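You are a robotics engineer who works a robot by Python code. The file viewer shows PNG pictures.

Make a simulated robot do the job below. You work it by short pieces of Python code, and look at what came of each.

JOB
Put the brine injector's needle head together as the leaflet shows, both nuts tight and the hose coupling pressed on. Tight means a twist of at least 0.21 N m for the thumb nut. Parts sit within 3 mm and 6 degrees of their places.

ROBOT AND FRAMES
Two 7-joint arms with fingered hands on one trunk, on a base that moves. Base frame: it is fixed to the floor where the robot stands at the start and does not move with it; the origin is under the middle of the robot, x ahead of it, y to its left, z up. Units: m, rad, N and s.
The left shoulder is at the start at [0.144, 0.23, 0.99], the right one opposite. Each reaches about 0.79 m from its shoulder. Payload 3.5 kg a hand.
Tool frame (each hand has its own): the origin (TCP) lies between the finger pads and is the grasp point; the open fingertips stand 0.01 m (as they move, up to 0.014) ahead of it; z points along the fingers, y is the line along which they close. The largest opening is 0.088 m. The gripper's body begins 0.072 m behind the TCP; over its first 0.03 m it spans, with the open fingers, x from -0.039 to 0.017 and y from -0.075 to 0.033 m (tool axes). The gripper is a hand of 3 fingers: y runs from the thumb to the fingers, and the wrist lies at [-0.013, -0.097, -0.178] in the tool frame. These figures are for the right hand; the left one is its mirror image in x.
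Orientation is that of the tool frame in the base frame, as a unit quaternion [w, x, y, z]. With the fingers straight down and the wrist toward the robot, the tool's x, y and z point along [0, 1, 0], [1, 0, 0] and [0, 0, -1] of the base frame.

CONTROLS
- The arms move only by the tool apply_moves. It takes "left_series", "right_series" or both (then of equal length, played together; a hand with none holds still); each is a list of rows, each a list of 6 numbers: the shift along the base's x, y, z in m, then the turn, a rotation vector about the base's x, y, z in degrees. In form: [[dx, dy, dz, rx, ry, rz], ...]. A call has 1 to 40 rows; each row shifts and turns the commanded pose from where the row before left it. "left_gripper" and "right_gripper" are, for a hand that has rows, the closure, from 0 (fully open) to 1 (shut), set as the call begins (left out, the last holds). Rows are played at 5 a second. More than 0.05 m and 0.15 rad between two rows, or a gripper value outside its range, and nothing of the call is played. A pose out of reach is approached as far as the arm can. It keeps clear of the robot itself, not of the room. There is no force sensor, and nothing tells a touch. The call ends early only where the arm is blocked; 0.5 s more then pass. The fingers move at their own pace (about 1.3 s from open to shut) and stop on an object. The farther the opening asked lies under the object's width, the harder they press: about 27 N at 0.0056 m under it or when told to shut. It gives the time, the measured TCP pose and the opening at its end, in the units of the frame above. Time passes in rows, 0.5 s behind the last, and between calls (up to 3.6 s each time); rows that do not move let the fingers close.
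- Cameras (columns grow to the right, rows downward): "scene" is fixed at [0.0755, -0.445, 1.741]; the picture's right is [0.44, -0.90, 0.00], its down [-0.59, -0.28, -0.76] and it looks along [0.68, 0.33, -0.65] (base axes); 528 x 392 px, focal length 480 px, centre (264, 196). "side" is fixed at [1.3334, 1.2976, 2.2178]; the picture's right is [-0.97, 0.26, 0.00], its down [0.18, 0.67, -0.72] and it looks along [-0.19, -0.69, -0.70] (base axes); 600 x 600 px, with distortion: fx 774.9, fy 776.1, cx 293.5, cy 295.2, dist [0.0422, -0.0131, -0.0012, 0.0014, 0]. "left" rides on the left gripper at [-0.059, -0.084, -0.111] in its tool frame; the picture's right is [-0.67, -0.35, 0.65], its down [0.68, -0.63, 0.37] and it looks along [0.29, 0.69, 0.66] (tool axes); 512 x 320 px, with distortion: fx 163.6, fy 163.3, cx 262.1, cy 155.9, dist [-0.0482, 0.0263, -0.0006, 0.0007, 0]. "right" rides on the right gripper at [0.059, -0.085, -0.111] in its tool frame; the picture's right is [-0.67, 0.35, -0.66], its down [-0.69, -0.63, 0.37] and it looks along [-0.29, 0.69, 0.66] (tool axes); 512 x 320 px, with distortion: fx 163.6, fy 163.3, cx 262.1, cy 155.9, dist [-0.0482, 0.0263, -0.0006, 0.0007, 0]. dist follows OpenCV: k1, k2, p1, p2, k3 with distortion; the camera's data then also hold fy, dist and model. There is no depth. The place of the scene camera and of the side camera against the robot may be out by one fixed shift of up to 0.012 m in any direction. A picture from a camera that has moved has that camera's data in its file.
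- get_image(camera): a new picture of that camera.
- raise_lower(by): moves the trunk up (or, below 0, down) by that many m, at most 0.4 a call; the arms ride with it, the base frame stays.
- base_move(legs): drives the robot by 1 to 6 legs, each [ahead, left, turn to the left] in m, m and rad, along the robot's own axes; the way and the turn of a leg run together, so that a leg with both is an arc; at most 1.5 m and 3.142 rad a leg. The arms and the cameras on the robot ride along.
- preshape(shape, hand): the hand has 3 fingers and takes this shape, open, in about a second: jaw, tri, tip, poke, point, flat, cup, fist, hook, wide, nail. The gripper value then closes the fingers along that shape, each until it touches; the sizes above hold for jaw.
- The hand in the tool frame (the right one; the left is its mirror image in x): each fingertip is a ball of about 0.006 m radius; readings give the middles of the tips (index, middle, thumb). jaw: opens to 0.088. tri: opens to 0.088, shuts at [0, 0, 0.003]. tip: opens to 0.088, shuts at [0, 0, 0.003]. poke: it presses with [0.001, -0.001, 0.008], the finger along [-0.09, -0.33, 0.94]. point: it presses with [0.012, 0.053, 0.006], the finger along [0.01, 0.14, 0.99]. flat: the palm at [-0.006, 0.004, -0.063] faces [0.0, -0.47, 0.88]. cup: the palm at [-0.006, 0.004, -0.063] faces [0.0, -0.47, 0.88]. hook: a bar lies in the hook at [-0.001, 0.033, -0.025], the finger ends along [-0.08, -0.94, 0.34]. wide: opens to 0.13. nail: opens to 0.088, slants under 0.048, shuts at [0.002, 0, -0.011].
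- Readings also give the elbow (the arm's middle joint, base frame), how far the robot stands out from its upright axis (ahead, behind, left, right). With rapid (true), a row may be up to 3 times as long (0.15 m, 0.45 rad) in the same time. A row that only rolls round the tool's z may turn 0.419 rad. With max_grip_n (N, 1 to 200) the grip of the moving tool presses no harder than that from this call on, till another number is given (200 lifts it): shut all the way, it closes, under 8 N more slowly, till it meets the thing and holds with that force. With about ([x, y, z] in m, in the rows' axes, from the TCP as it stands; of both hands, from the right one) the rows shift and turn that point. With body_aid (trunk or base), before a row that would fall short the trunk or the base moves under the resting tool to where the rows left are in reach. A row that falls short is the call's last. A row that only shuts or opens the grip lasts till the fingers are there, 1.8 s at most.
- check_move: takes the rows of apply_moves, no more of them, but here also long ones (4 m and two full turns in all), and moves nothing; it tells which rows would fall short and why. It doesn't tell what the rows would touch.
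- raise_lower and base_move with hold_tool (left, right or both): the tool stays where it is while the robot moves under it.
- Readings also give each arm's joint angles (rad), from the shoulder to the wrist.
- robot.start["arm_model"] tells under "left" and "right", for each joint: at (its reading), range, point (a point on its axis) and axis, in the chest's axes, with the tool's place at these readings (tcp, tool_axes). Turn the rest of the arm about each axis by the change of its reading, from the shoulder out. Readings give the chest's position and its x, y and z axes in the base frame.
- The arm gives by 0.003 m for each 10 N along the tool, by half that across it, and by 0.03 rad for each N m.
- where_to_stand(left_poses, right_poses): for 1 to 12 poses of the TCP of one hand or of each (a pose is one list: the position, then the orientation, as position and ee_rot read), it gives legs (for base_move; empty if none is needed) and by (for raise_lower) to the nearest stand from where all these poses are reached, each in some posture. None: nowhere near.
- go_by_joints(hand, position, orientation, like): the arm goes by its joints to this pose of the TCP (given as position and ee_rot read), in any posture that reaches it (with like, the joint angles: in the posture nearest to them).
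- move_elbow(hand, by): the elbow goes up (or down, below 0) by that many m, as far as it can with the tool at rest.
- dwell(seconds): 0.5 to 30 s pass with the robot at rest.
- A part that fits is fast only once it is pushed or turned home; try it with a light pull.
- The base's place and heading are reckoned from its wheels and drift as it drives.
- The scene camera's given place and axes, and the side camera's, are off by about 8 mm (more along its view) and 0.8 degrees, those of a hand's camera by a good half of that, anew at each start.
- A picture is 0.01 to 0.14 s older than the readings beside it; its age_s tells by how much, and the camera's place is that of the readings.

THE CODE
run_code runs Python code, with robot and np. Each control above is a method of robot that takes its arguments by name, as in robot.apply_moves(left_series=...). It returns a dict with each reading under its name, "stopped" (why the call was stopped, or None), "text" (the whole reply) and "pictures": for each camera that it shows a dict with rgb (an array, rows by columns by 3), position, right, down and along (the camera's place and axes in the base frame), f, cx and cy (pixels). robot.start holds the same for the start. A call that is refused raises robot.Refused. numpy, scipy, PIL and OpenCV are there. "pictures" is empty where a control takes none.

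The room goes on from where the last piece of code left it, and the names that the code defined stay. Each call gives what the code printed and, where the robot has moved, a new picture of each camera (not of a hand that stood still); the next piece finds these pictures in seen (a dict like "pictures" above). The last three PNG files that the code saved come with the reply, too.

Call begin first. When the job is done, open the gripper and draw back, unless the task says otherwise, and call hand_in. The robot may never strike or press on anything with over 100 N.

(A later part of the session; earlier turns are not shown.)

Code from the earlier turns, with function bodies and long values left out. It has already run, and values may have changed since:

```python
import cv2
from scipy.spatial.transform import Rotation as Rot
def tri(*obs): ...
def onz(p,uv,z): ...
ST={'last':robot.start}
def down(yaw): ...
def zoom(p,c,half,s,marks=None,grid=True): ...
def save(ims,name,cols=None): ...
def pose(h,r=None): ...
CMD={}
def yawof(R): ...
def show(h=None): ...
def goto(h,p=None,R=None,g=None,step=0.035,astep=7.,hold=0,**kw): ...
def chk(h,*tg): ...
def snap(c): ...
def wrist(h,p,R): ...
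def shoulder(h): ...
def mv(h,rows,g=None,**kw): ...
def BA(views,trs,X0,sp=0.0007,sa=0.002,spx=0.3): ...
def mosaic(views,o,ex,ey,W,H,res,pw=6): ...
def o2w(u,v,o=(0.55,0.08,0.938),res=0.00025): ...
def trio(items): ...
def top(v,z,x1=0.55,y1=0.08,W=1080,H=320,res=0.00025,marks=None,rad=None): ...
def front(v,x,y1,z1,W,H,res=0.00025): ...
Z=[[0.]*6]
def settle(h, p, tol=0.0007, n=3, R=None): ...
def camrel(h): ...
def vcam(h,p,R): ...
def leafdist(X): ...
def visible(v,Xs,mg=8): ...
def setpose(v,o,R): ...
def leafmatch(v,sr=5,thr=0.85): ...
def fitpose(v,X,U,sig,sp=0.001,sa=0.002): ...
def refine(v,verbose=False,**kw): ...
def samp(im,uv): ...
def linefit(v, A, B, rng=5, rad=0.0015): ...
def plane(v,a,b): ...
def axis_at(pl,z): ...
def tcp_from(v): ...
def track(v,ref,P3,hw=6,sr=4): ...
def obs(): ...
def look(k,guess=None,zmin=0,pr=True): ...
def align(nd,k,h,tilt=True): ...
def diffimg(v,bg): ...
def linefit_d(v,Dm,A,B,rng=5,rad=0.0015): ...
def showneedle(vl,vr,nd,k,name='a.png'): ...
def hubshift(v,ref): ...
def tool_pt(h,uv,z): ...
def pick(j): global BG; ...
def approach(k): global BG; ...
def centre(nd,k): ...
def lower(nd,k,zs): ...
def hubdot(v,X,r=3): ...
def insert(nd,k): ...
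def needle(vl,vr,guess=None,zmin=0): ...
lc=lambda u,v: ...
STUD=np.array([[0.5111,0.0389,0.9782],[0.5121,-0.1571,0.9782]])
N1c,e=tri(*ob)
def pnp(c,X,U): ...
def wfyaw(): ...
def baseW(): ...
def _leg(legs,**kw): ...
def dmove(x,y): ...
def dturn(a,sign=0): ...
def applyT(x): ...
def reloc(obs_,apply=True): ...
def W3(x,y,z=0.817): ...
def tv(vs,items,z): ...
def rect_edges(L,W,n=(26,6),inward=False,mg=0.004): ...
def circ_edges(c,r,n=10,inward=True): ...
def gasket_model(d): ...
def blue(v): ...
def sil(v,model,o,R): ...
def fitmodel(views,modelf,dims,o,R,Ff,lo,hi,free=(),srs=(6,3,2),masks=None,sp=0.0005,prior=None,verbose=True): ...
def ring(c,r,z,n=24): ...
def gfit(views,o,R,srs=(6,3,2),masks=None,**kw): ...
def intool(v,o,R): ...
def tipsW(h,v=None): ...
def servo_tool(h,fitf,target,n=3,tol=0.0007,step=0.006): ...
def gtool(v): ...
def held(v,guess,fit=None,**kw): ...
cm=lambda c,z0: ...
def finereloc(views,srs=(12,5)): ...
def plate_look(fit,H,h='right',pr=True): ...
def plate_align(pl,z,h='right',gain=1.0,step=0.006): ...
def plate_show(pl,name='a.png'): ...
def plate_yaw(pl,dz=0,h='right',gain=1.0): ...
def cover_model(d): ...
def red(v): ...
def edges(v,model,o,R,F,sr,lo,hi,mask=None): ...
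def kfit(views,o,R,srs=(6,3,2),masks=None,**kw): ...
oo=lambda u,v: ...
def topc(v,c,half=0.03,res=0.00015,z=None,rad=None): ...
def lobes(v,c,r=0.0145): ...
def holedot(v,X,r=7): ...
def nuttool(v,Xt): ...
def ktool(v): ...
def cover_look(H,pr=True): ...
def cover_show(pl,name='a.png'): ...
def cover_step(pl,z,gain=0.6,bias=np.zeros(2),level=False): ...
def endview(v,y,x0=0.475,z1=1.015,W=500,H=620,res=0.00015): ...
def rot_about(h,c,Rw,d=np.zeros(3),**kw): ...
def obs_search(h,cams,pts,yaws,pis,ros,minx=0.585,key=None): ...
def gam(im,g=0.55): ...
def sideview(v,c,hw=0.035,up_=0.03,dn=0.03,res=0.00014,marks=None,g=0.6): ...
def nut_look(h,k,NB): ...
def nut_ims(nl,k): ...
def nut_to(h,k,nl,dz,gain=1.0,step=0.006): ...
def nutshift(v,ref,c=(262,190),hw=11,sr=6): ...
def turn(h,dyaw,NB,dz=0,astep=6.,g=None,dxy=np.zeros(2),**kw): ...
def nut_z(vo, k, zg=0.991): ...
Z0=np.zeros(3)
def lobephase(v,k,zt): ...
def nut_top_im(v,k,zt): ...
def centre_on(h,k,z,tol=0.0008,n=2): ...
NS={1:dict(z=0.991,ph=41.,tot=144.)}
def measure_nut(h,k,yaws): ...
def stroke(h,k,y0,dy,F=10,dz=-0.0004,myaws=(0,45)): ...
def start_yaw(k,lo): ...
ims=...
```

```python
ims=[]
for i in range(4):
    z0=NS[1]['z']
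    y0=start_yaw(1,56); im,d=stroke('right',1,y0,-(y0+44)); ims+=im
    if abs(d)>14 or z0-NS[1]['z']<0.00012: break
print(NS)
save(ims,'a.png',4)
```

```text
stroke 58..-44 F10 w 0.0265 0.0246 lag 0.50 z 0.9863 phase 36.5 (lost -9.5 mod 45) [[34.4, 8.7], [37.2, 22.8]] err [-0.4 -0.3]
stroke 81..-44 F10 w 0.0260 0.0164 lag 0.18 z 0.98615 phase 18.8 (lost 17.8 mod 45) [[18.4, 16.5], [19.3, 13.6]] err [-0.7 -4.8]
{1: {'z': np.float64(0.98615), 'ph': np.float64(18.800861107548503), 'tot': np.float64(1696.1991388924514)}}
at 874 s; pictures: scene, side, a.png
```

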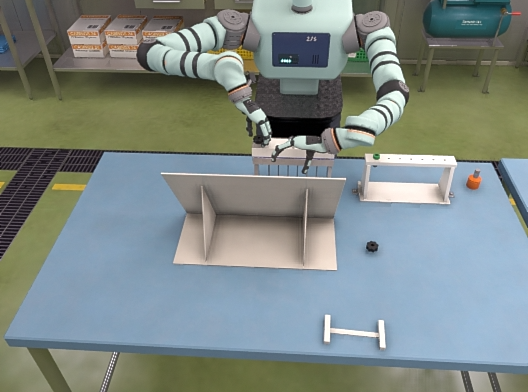

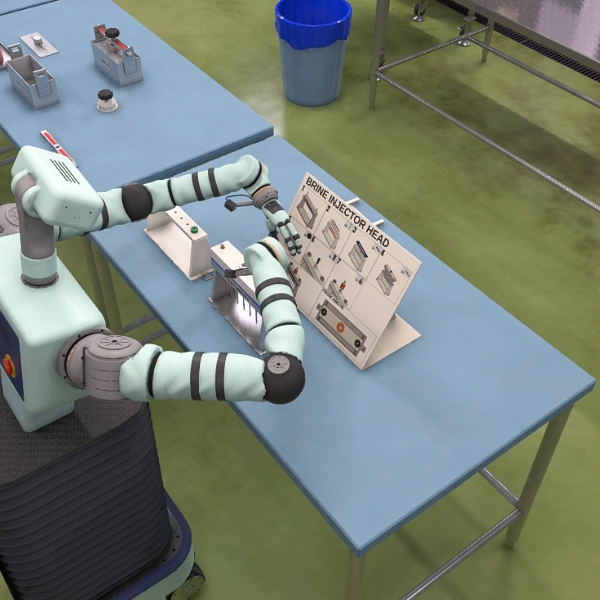

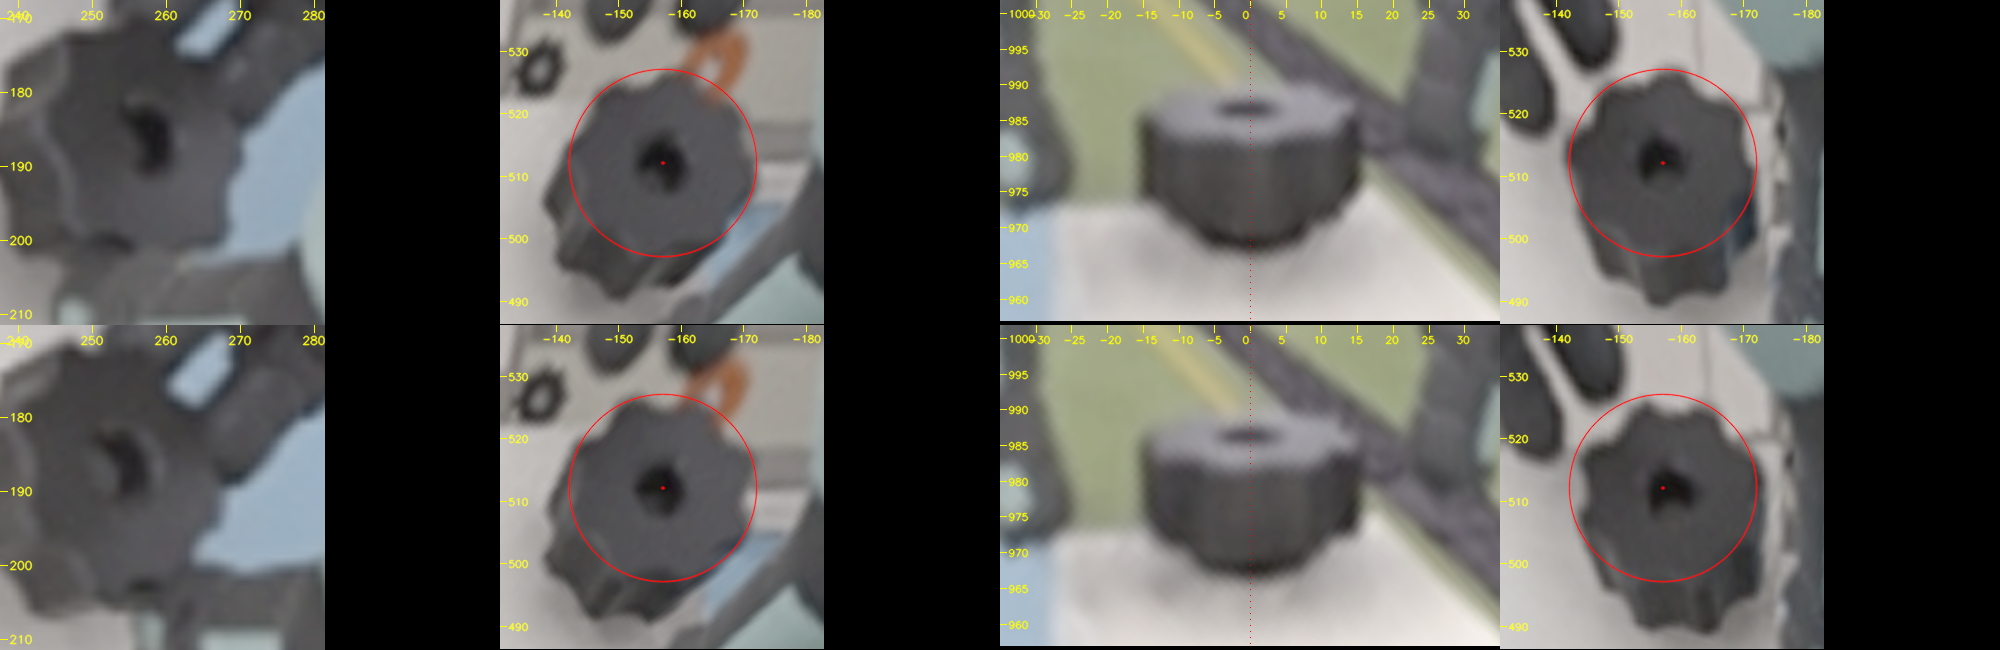

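```python
def tight(h,k,y0,dy,F=27,nst=4,depth=0.0035,myaws=(0,45)):
    o_=('left' if h=='right' else 'right')
    turn(h,y0-yawof(CMD[h][1]),Z0,astep=8); v,p,R=centre_on(h,k,NS[k]['z']-depth)
    def log(tag):
        r=ST['last']; v=refine(snap(h)); p,R=tcp_from(v); pm,Rm=pose(h)
        print('%s cmd %.1f lag enc %.2f cam %.2f w %.4f err cam'%(tag,yawof(CMD[h][1]),yawof(Rm)-yawof(CMD[h][1]),yawof(R)-yawof(CMD[h][1]),r[h+'_width']),np.round((p-np.r_[STUD[k][:2],NS[k]['z']-depth])*1000,1),'enc',np.round((pm-CMD[h][0])*1000,1),'lobes',np.round(lobes(v,np.r_[STUD[k][:2],NS[k]['z']]),1))
        return nut_top_im(v,k,NS[k]['z'])
    ims=[log('open')]
    mv(h,Z,1.0,max_grip_n=F); mv(h,Z); ims.append(log('shut'))
    for i in range(nst):
        turn(h,dy/nst,Z0,0,astep=4); ims.append(log('turn'))
    mv(h,Z,0.45); mv(h,Z); ims.append(log('open'))
    z,ph,phs,im2=measure_nut(h,k,myaws); d=(NS[k]['ph']-ph)%45
    print('z',z,'phase %.1f -> %.1f (advance %.1f mod 45 of %.0f)'%(NS[k]['ph'],ph,d,-dy),np.round(phs,1).tolist())
    if z is not None: NS[k]['z']=z
    NS[k]['ph']=ph; return ims+im2
ims=tight('right',1,start_yaw(1,40),-40,F=25)
save(ims,'a.png',5)
```

```text
open cmd 63.8 lag enc -0.00 cam 0.09 w 0.0481 err cam [0.6 0.6 0.1] enc [ 0.4 -0.8  4.2] lobes [20.3 16.4]
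shut cmd 63.8 lag enc -0.12 cam 0.00 w 0.0216 err cam [ 0.8  0.8 -0.3] enc [ 0.5 -0.6  4. ] lobes [20.8  4.6]
turn cmd 53.8 lag enc 0.48 cam 0.65 w 0.0211 err cam [-0.8  2.   0.3] enc [-0.1  1.2  4.8] lobes [26.   7.6]
turn cmd 43.8 lag enc 0.94 cam 0.87 w 0.0208 err cam [-1.   3.  -0.1] enc [-1.7  1.9  3.8] lobes [23.4 12. ]
turn cmd 33.8 lag enc 0.71 cam 0.67 w 0.0212 err cam [-0.4  3.2 -0.3] enc [-1.2  2.   3.8] lobes [15.9 10. ]
turn cmd 23.8 lag enc 0.89 cam 0.87 w 0.0212 err cam [-0.4  2.5  0.3] enc [0.9 2.  4.2] lobes [0.  5.4]
open cmd 23.8 lag enc 0.06 cam 0.07 w 0.0474 err cam [-0.3  1.5  0.7] enc [0.1 0.8 5.2] lobes [41.1 13.6]
z 0.9862 phase 18.8 -> 41.5 (advance 22.3 mod 45 of 40) [[44.5, 9.4], [40.4, 24.6]]
at 886 s; pictures: scene, side
```

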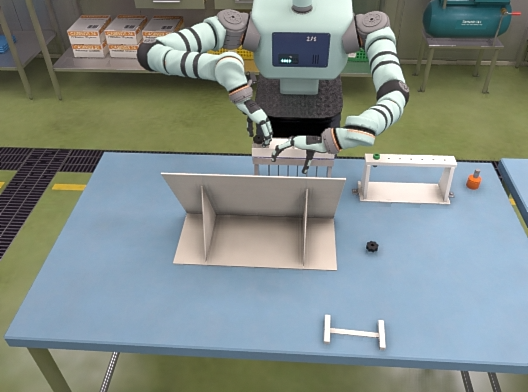

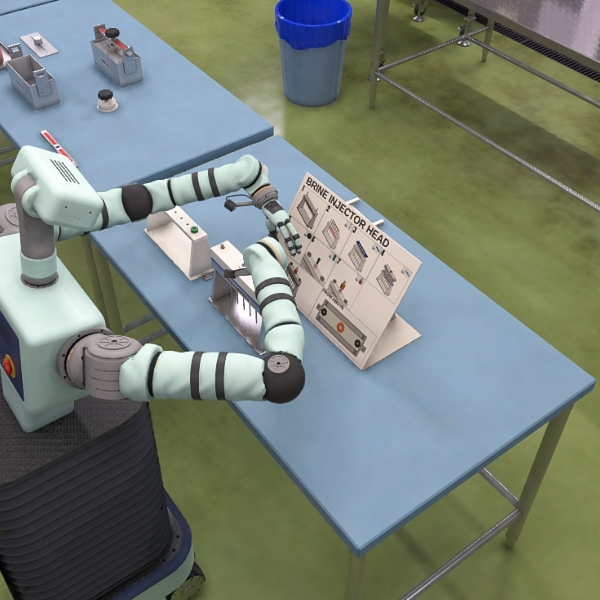

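```python
save(ims,'b.png',4)
print(ST['last']['text'])
show('right'); show('left'); print(CMD['right'][0])
v=snap('right'); vo=snap('left')
save([cv2.resize(v['rgb'],None,fx=1.8,fy=1.8,interpolation=cv2.INTER_CUBIC),cv2.resize(vo['rgb'],None,fx=1.8,fy=1.8,interpolation=cv2.INTER_CUBIC)],'c.png',2)
```

```text
time_s: 886.2
left_position: [1.1593, -0.1577, 0.9828]
left_ee_rot: [-0.064, -0.263, 0.936, 0.226]
left_width: 0.0764
left_shape: tri
left_fingertips: [[-0.0073, 0.0425, 0.0028], [0.0072, 0.0431, 0.0041], [-0.0003, -0.044, 0.003]]
left_joint angles: [1.41, 0.445, -0.634, 0.862, 2.361, -1.449, -0.71]
left_elbow: [1.5224, -0.2743, 1.0532]
right_position: [1.2082, -0.0233, 0.984]
right_ee_rot: [0.003, 0.993, -0.116, -0.001]
right_width: 0.0474
right_shape: tri
right_fingertips: [[0.0074, 0.0297, 0.004], [-0.0081, 0.0298, 0.0042], [0.0005, -0.0301, 0.0019]]
right_joint angles: [1.452, 1.134, -1.037, 1.977, 1.724, -1.248, 0.77]
right_elbow: [1.2123, 0.364, 1.1322]
right joints allow a turn about the tool's z of: [2.269, -1.571]
trunk travel left (down, up): [-0.194, 0.261]
robot x, y, heading: [1.7086, 0.1509, -2.597]
stands out: [0.699, 0.258, 0.346, 0.5]
chest position: [1.6807, 0.138, 1.1165]
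chest axes: [[-0.8407, -0.5104, -0.181], [0.5189, -0.8548, 0.0005], [-0.155, -0.0936, 0.9835]]
right p [ 0.5132 -0.155   0.984 ] err mm [1.2 1.1 5.8] z [ 0.0053  0.0035 -1.    ] yaw 45.08 w 0.0474 q [ 1.45  1.13 -1.04  1.98  1.72 -1.25  0.77] elb [ 0.31 -0.48  1.13]
left p [ 0.6253 -0.0662  0.9828] err mm [-1.8 -1.5 -0.6] z [-0.0007 -0.4565 -0.8897] yaw -90.22 w 0.0764 q [ 1.41  0.44 -0.63  0.86  2.36 -1.45 -0.71] elb [0.38 0.22 1.05]
[ 0.512  -0.1561  0.9782]
at 886 s; pictures: b.png, c.png
```

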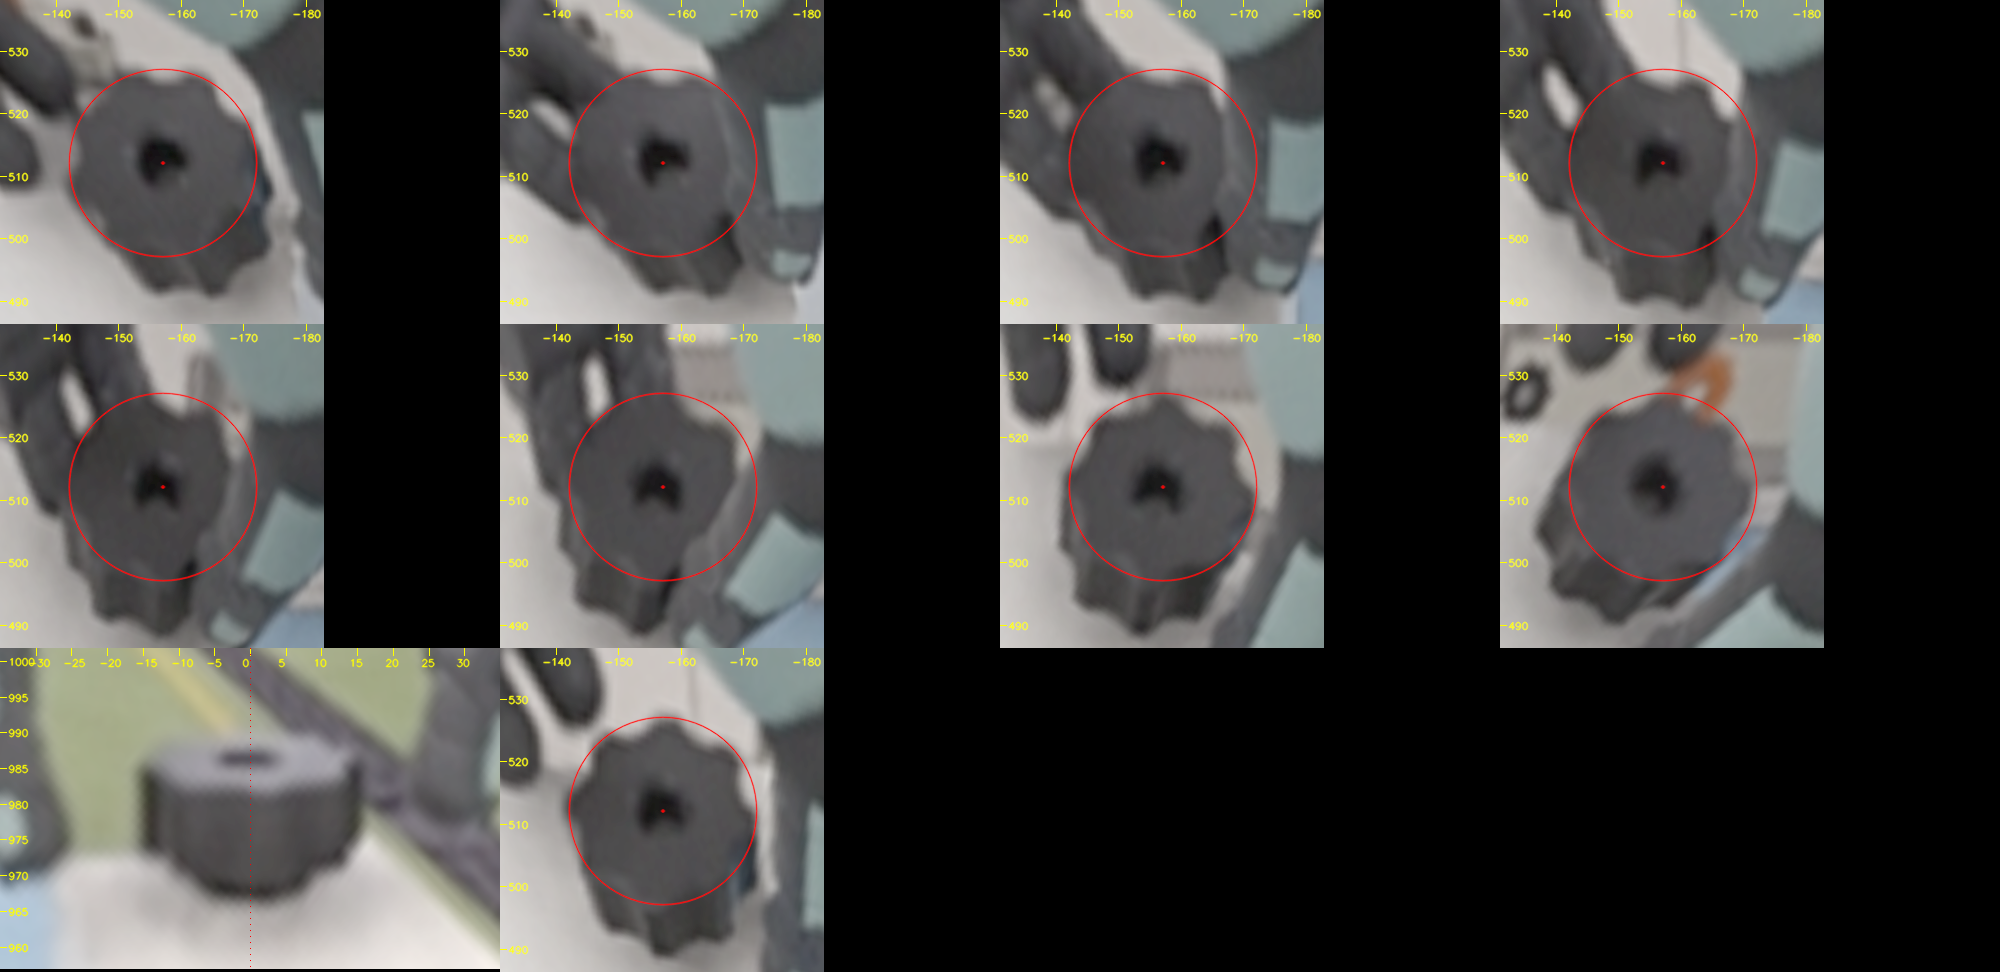

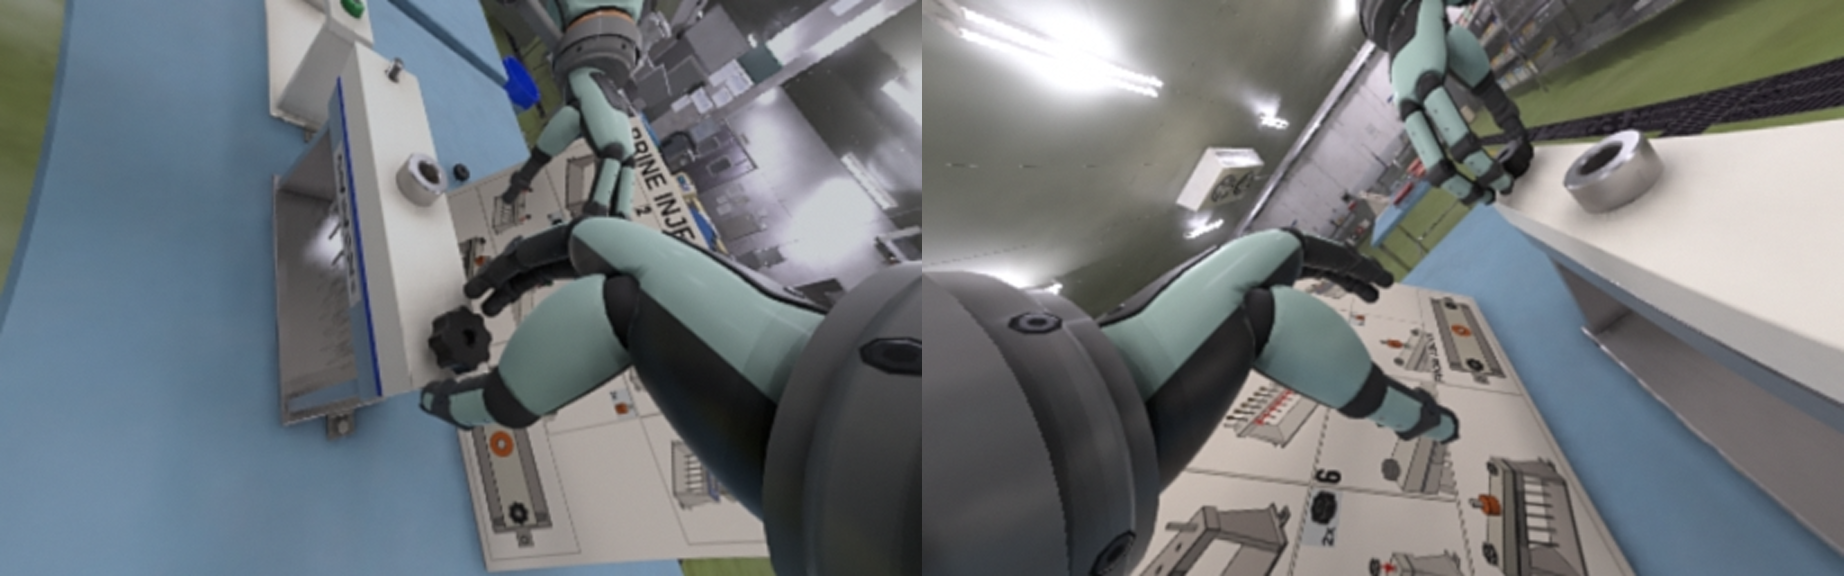

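```python
CMD['right']=(CMD['right'][0]+np.array([0,0,0.0048]),CMD['right'][1])
def tight(h,k,y0,dy,F=27,nst=4,depth=0.0035,myaws=(0,45),xo=0.0):
    o_=('left' if h=='right' else 'right')
    turn(h,y0-yawof(CMD[h][1]),Z0,astep=8); v,p,R=centre_on(h,k,NS[k]['z']-depth)
    def log(tag):
        r=ST['last']; v=refine(snap(h)); p,R=tcp_from(v); pm,Rm=pose(h); Rc=CMD[h][1]
        print('%s cmd %.1f w %.4f'%(tag,yawof(Rc),r[h+'_width']),'rot err tool enc',np.round(Rot.from_matrix(Rc.T@Rm).as_rotvec(degrees=True),2),'cam',np.round(Rot.from_matrix(Rc.T@R).as_rotvec(degrees=True),2),'pos err tool cam',np.round(Rc.T@(p-np.r_[STUD[k][:2],NS[k]['z']-depth])*1000,1),'enc',np.round(Rc.T@(pm-CMD[h][0])*1000,1),'tips',np.round(np.array(r[h+'_fingertips'])*1000).astype(int).tolist())
        return nut_top_im(v,k,NS[k]['z'])
    ims=[log('open')]
    mv(h,Z,1.0,max_grip_n=F); mv(h,Z); ims.append(log('shut'))
    for i in range(nst):
        turn(h,dy/nst,Z0,0,astep=4); ims.append(log('turn'))
    mv(h,Z,0.45); mv(h,Z); ims.append(log('open'))
    z,ph,phs,im2=measure_nut(h,k,myaws); d=(NS[k]['ph']-ph)%45
    print('z',z,'phase %.1f -> %.1f (advance %.1f mod 45 of %.0f)'%(NS[k]['ph'],ph,d,-dy),np.round(phs,1).tolist())
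    if z is not None: NS[k]['z']=z
    NS[k]['ph']=ph; return ims+im2
ims=tight('right',1,start_yaw(1,30),-32,F=27)
save(ims,'a.png',4)
```

```text
open cmd 41.5 w 0.0474 rot err tool enc [-0.34  0.05 -0.19] cam [-0.25  0.11 -0.21] pos err tool cam [-0.3  0.   0.7] enc [-0.4  0.1  0.1] tips [[7, 30, 4], [-8, 30, 4], [0, -30, 2]]
shut cmd 41.5 w 0.0201 rot err tool enc [-0.32  0.16 -0.19] cam [-0.24  0.13 -0.27] pos err tool cam [ 0.1 -0.1  0.8] enc [-0.1 -0.1  0.3] tips [[7, 18, 3], [-10, 16, 3], [0, -18, 2]]
turn cmd 33.5 w 0.0198 rot err tool enc [-0.04  0.36 -0.39] cam [-0.04  0.25 -0.39] pos err tool cam [1.5 0.4 0.9] enc [1.5 1.2 1. ] tips [[7, 16, 3], [-10, 16, 3], [-3, -17, 2]]
turn cmd 25.5 w 0.0191 rot err tool enc [-0.22  0.06 -0.71] cam [-0.13  0.   -0.63] pos err tool cam [2.3 0.2 1. ] enc [1.1 1.  0.9] tips [[8, 16, 4], [-8, 17, 3], [-5, -17, 2]]
turn cmd 17.5 w 0.0194 rot err tool enc [-0.09  0.4  -0.89] cam [-0.06  0.32 -0.89] pos err tool cam [2.2 0.1 1. ] enc [1.7 0.9 0.7] tips [[8, 16, 3], [-8, 17, 3], [-6, -18, 2]]
turn cmd 9.5 w 0.0186 rot err tool enc [-0.01  0.26 -0.35] cam [-0.03  0.13 -0.44] pos err tool cam [-0.9  1.1  0.4] enc [-1.1  2.3  1.6] tips [[8, 17, 4], [-8, 14, 3], [-5, -18, 2]]
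open cmd 9.5 w 0.0485 rot err tool enc [-0.06  0.15  0.05] cam [-0.04  0.03  0.14] pos err tool cam [ 0.7 -0.2 -0.2] enc [0.9 0.7 0. ] tips [[7, 31, 3], [-7, 31, 3], [0, -31, 2]]
z 0.9861 phase 41.5 -> 41.2 (advance 0.4 mod 45 of 32) [[43.7, 11.2], [39.9, 21.7]]
at 899 s; pictures: scene, side, a.png
```

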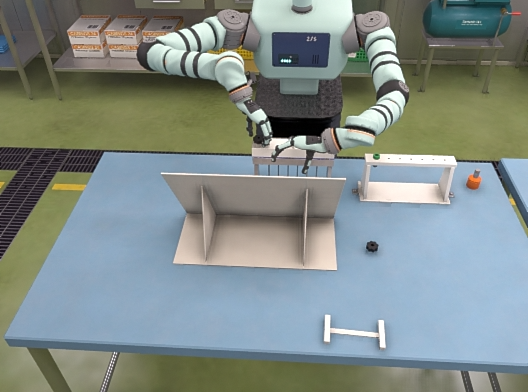

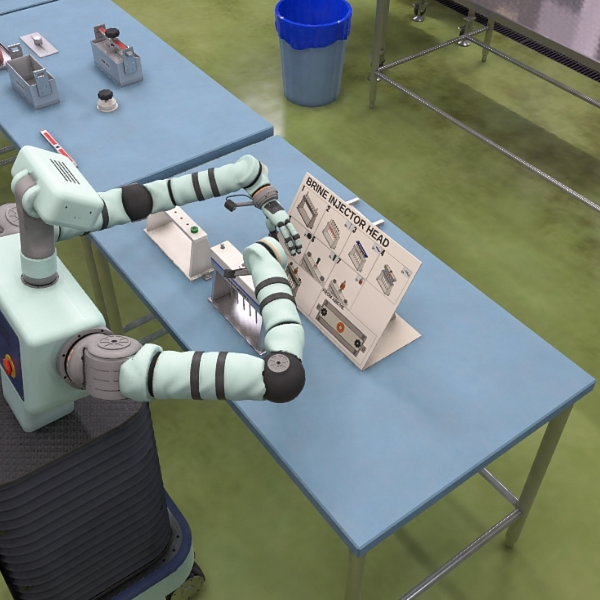

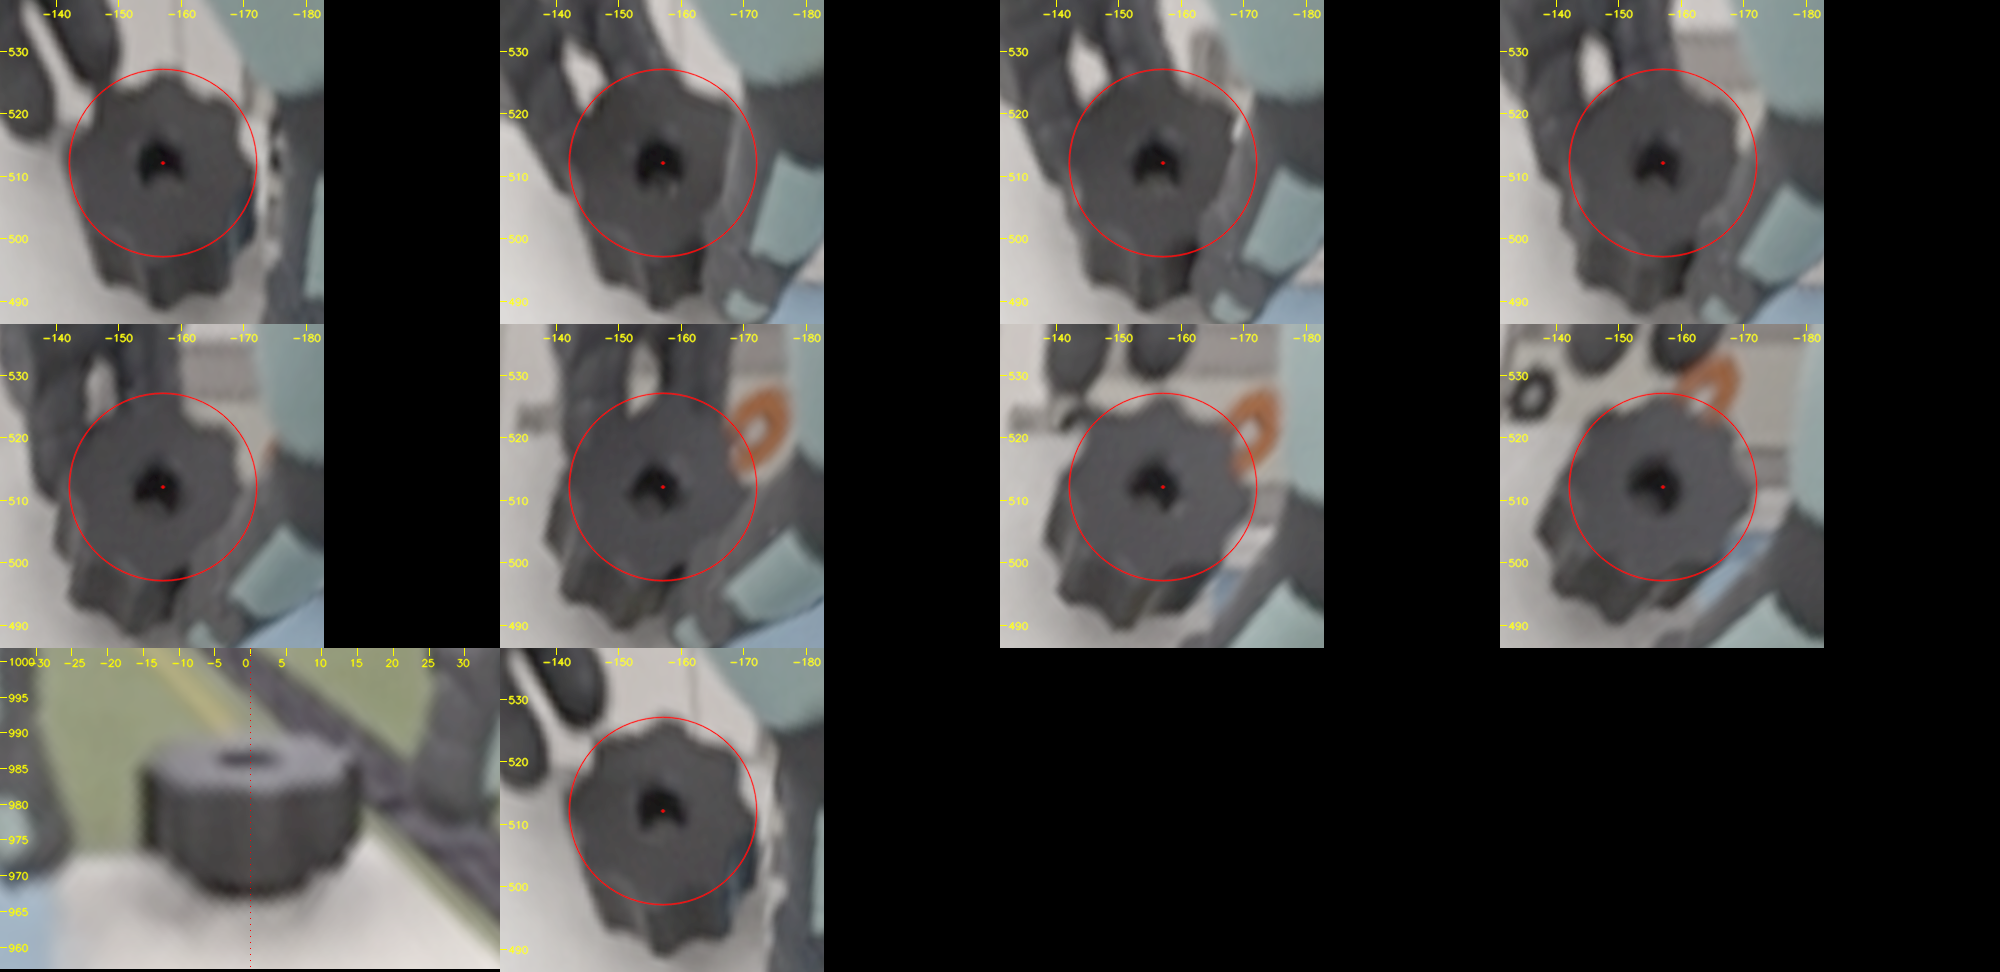

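```python
goto('right',CMD['right'][0]+[0,0,0.09],step=0.02)
goto('left',CMD['left'][0]+[0,0,0.11],step=0.02)
show('left'); show('right')
print(N1c)
```

```text
left p [ 0.6272 -0.0655  1.0926] err mm [ 0.1 -0.9 -0.8] z [-0.0007 -0.4565 -0.8897] yaw -90.22 w 0.0764 q [ 1.61  0.48 -0.6   0.81  2.43 -1.58 -0.52] elb [0.38 0.21 1.12]
right p [ 0.5104 -0.1568  1.0727] err mm [-0.8  0.5  0.4] z [-0.0025 -0.0031 -1.    ] yaw 44.74 w 0.0485 q [ 1.65  1.16 -1.    1.9   1.99 -1.41  0.78] elb [ 0.31 -0.47  1.18]
[0.7462 0.1568 0.8101]
at 902 s; pictures: scene, right, left, side
```

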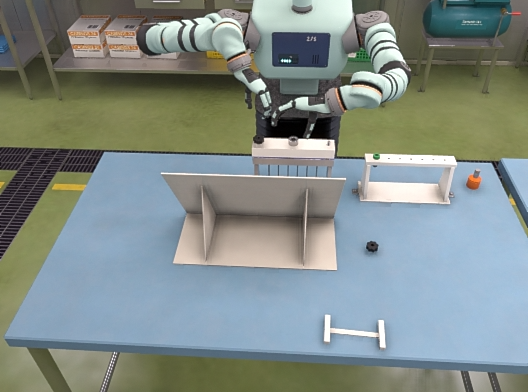

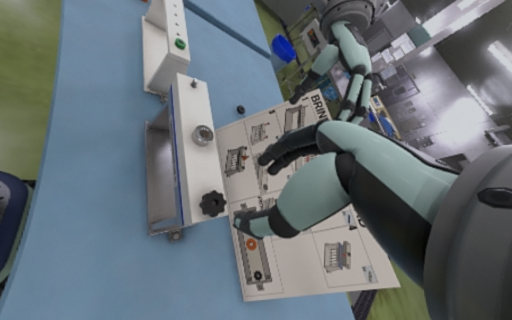

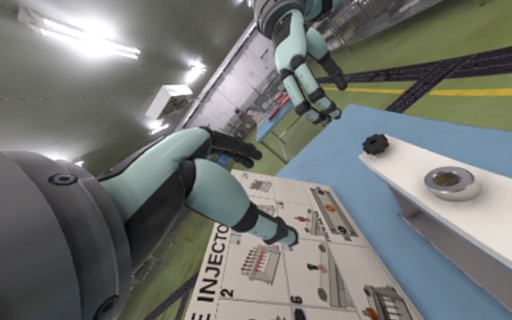

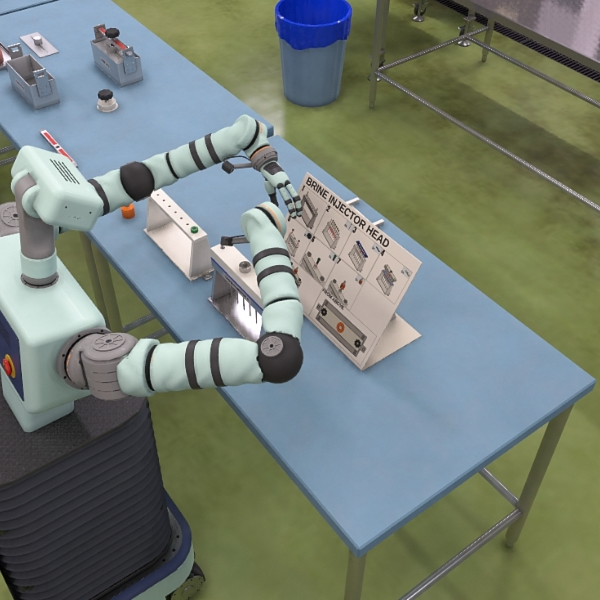

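```python
print(shoulder('left'), shoulder('right'))
for yaw in (0,-10,-20):
    R=down(yaw)
    print(yaw, np.linalg.norm(wrist('left',np.array([0.746,0.157,0.815]),R)-shoulder('left')))
    print(chk('left',([0.62,0.12,1.09],down(-40)),([0.70,0.165,1.0],R),([0.746,0.157,0.90],R),([0.746,0.157,0.815],R)))
```

```text
[0.0855 0.1899 1.1266] [ 0.0828 -0.2784  1.1276]
0 0.5794598988864877
every row is in reach
left fingertips at the last pose, as now bent (base frame): [[1.133, -0.426, 0.811], [1.141, -0.438, 0.81], [1.211, -0.386, 0.811]]
-10 0.5827588037565627
every row is in reach
left fingertips at the last pose, as now bent (base frame): [[1.131, -0.419, 0.811], [1.136, -0.432, 0.81], [1.214, -0.393, 0.811]]
-20 0.5892747187095407
every row is in reach
left fingertips at the last pose, as now bent (base frame): [[1.13, -0.411, 0.811], [1.133, -0.425, 0.81], [1.217, -0.401, 0.811]]
at 902 s; pictures: scene, side
```

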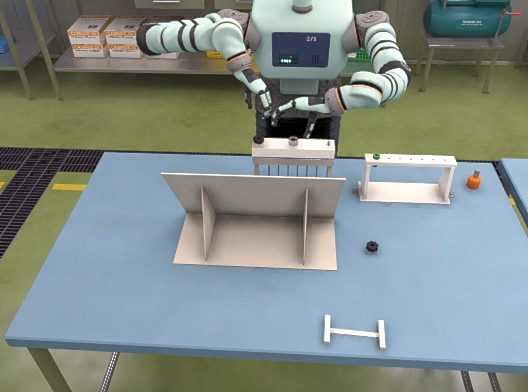

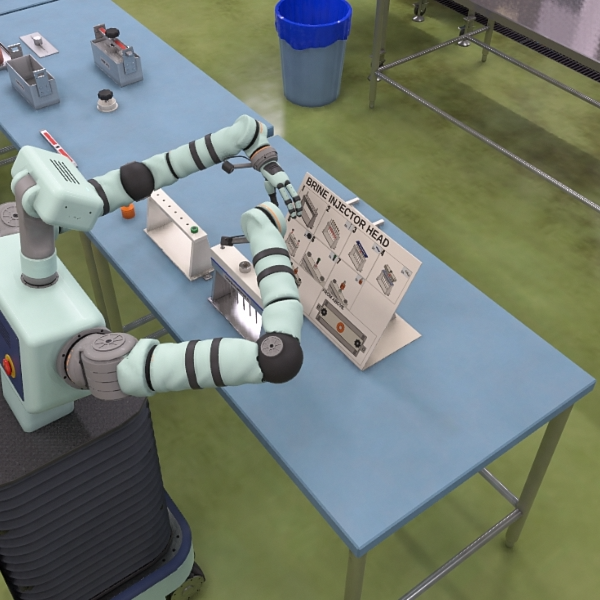

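```python
goto('left',[0.62,0.12,1.09],down(-40),g=0.45,step=0.03)
goto('left',[0.70,0.165,1.02],down(0),step=0.03); show('left')
v1=refine(snap('left'),True)
goto('left',[0.746,0.157,0.90],down(0),step=0.02,hold=2); show('left')
v2=refine(snap('left'),True)
print(tcp_from(v2)[0]-pose('left')[0])
save([topc(v1,N1c,0.03,0.0002,0.818,0.015),topc(v2,N1c,0.03,0.0002,0.818,0.015)],'a.png',2)
```

```text
left p [0.6994 0.1641 1.018 ] err mm [-0.6 -0.9 -2. ] z [-0.001   0.0017 -1.    ] yaw 0.16 w 0.049 q [ 1.66  0.92 -1.15  1.2   1.62 -1.42  1.1 ] elb [0.36 0.32 1.16]
left 5 d [-0.2979 -0.3504  0.4489 -0.3292 -0.0818 -0.385 ] res 0.12
left p [0.7451 0.1573 0.8991] err mm [-0.9  0.3 -0.9] z [ 0.0027 -0.0008 -1.    ] yaw 0.10 w 0.049 q [ 1.52  0.68 -1.16  0.83  1.44 -1.13  0.88] elb [0.37 0.27 1.09]
few 0
[0.0001 0.0008 0.0004]
at 909 s; pictures: scene, left, side, a.png
```

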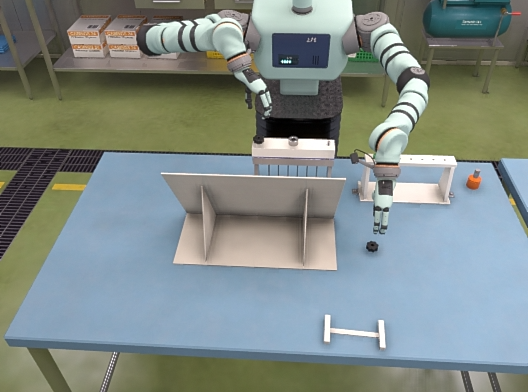

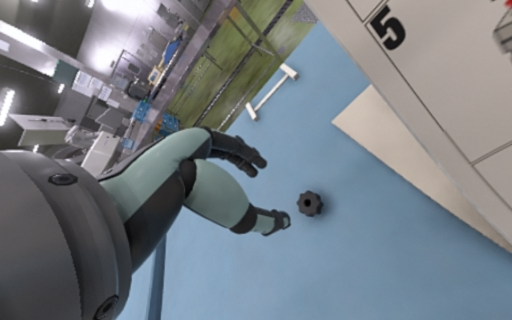

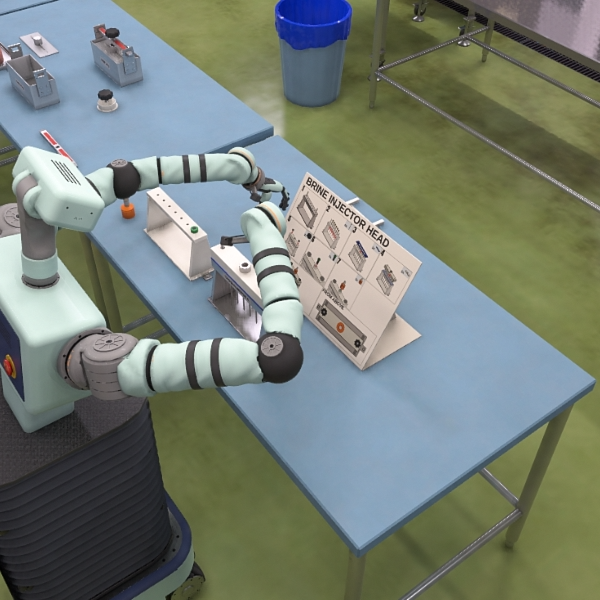

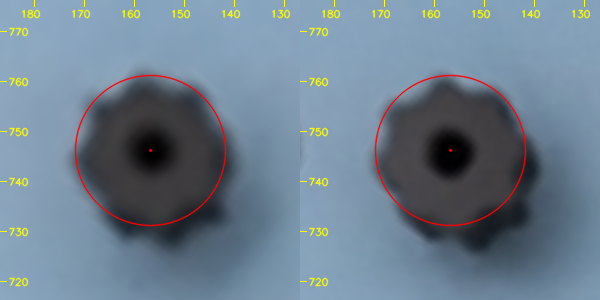

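```python
NT=np.array([0.7462,0.1568,0.818])
print(lobes(v2,NT), onz(v2,holedot(v2,NT),0.818), onz(v1,holedot(v1,NT),0.818))
goto('left',[0.7462,0.1568,0.845],down(3),step=0.012,hold=2); show('left')
v3=snap('left'); u3=holedot(v3,NT); print(onz(v3,u3,0.818), lobes(v3,NT), tri((v1,holedot(v1,NT)),(v2,holedot(v2,NT)),(v3,u3)))
save([gam(topc(v3,NT,0.03,0.00015,0.818,0.015),0.7)],'a.png',2)
```

```text
(np.float64(8.80567732206989), np.float64(8.246377741907287)) [0.7455 0.1567 0.818 ] [0.7431 0.1548 0.818 ]
left p [0.7458 0.1562 0.8429] err mm [-0.4 -0.6 -2.1] z [ 0.0027 -0.0007 -1.    ] yaw 3.13 w 0.049 q [ 1.47  0.61 -1.22  0.75  1.36 -1.02  0.92] elb [0.38 0.26 1.07]
[0.7457 0.1565 0.818 ] (np.float64(7.765548079859522), np.float64(11.811688921497103)) (array([0.7417, 0.1539, 0.8244]), [0.0012, 0.0011, 0.0006])
at 911 s; pictures: scene, left, side, a.png
```

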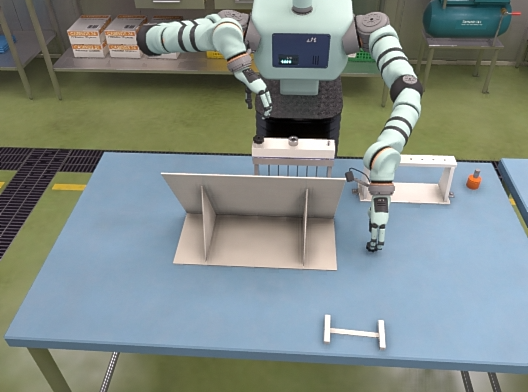

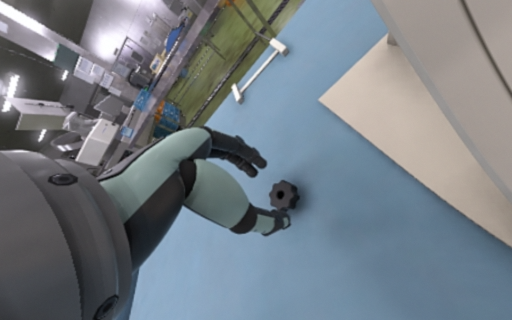

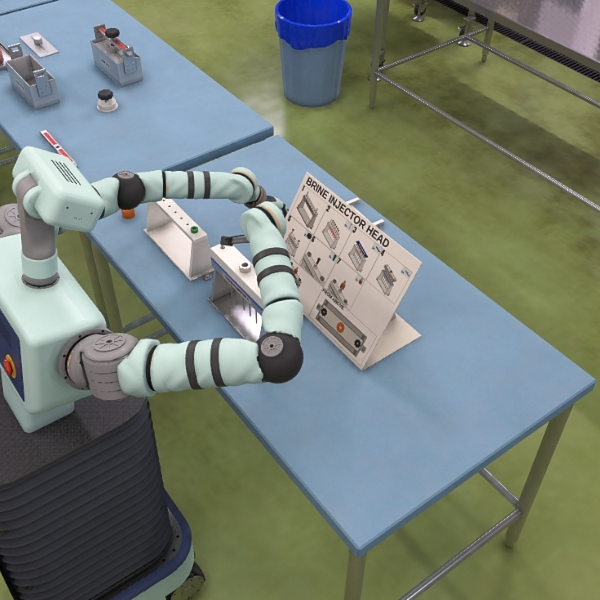

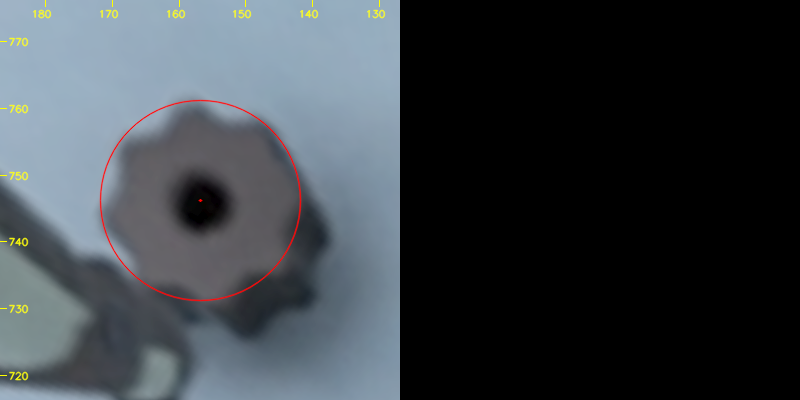

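```python
NT=np.array([0.7457,0.1565,0.818])
goto('left',[0.7460,0.1570,0.8165],down(6),step=0.006,hold=2); show('left')
v4=snap('left'); u4=holedot(v4,NT); X=onz(v4,u4,0.818); print(X, lobes(v4,NT), 'tool',tool_pt('left',u4,pose('left')[0][2]-0.818), tri((v2,holedot(v2,NT)),(v3,u3),(v4,u4)))
save([gam(topc(v4,NT,0.03,0.00015,0.818,0.015),0.7),gam(zoom(v4,(262,190),40,5),0.6)],'a.png',2)
```

```text
left p [0.744  0.1556 0.8154] err mm [-2.  -1.4 -1.1] z [ 0.0028 -0.0006 -1.    ] yaw 6.05 w 0.049 q [ 1.44  0.56 -1.24  0.68  1.3  -0.97  0.97] elb [0.37 0.24 1.05]
[0.7437 0.1566 0.818 ] (np.float64(12.088356867423645), np.float64(9.791131444181493)) tool [ 0.0005  0.0014 -0.0026] (array([0.7462, 0.1577, 0.8158]), [0.0004, 0.0006, 0.001])
at 912 s; pictures: scene, left, side, a.png
```

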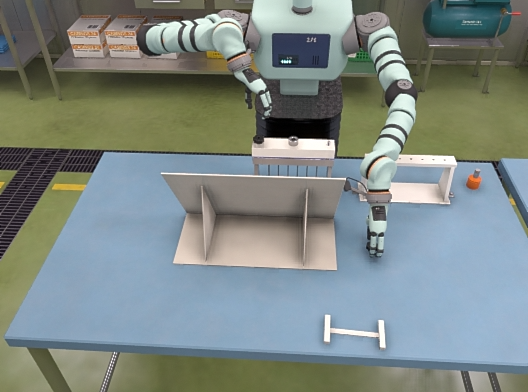

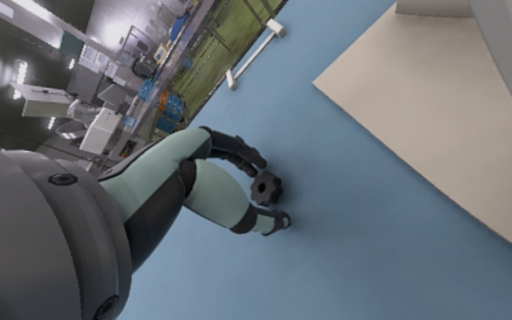

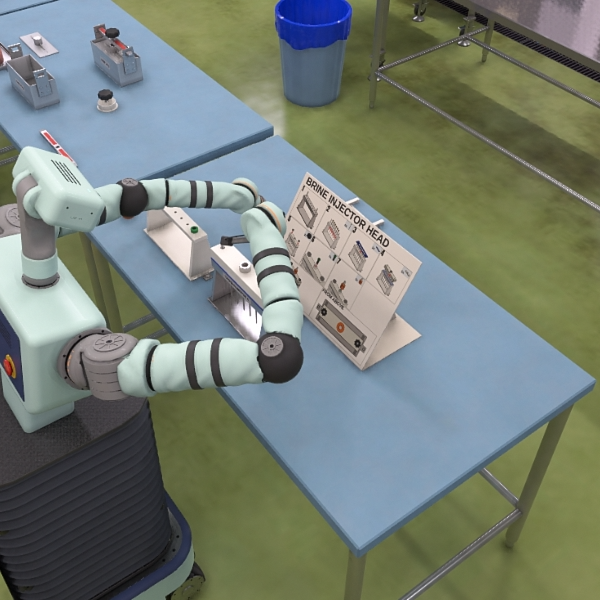

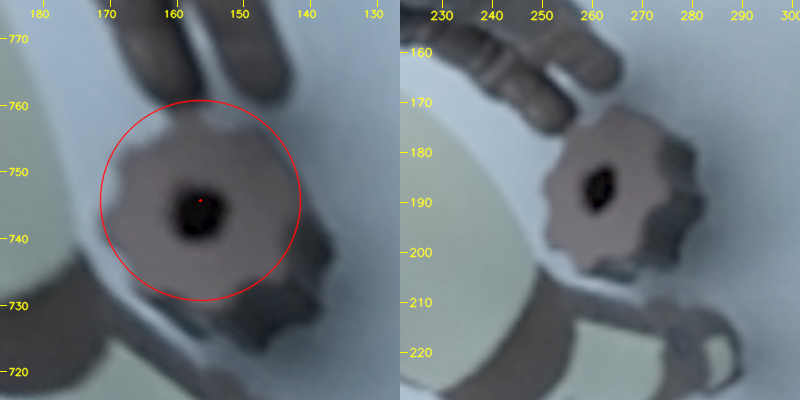

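```python
goto('left',CMD['left'][0]+[0.001,0.0005,-0.0005],hold=1)
mv('left',Z,1.0,max_grip_n=10); mv('left',Z); show('left'); va=snap('left'); zt=pose('left')[0][2]-0.818
print(ST['last']['left_fingertips'])
goto('left',CMD['left'][0]+[0,0,0.03],step=0.006,hold=1); show('left'); vb=snap('left')
print(ST['last']['left_fingertips'], nutshift(vb,va,(262,187)))
save([gam(zoom(va,(262,190),40,6),0.6),gam(zoom(vb,(262,190),40,6),0.6)],'a.png',2)
```

```text
left p [0.7463 0.1564 0.8152] err mm [-0.7 -1.1 -0.8] z [ 0.0028 -0.0006 -1.    ] yaw 6.05 w 0.0253 q [ 1.44  0.55 -1.24  0.67  1.31 -0.97  0.96] elb [0.38 0.25 1.06]
[[-0.0071, 0.0161, 0.0028], [0.007, 0.0166, 0.0027], [0.0004, -0.0202, 0.0027]]
left p [0.747  0.1573 0.8443] err mm [-0.  -0.2 -1.7] z [ 0.0045  0.0004 -1.    ] yaw 6.05 w 0.0253 q [ 1.47  0.6  -1.22  0.74  1.33 -1.04  1.  ] elb [0.38 0.26 1.07]
[[-0.0071, 0.0161, 0.0028], [0.007, 0.0166, 0.0027], [0.0004, -0.0202, 0.0027]] [-0.15  0.07  0.99]
at 917 s; pictures: scene, left, side, a.png
```

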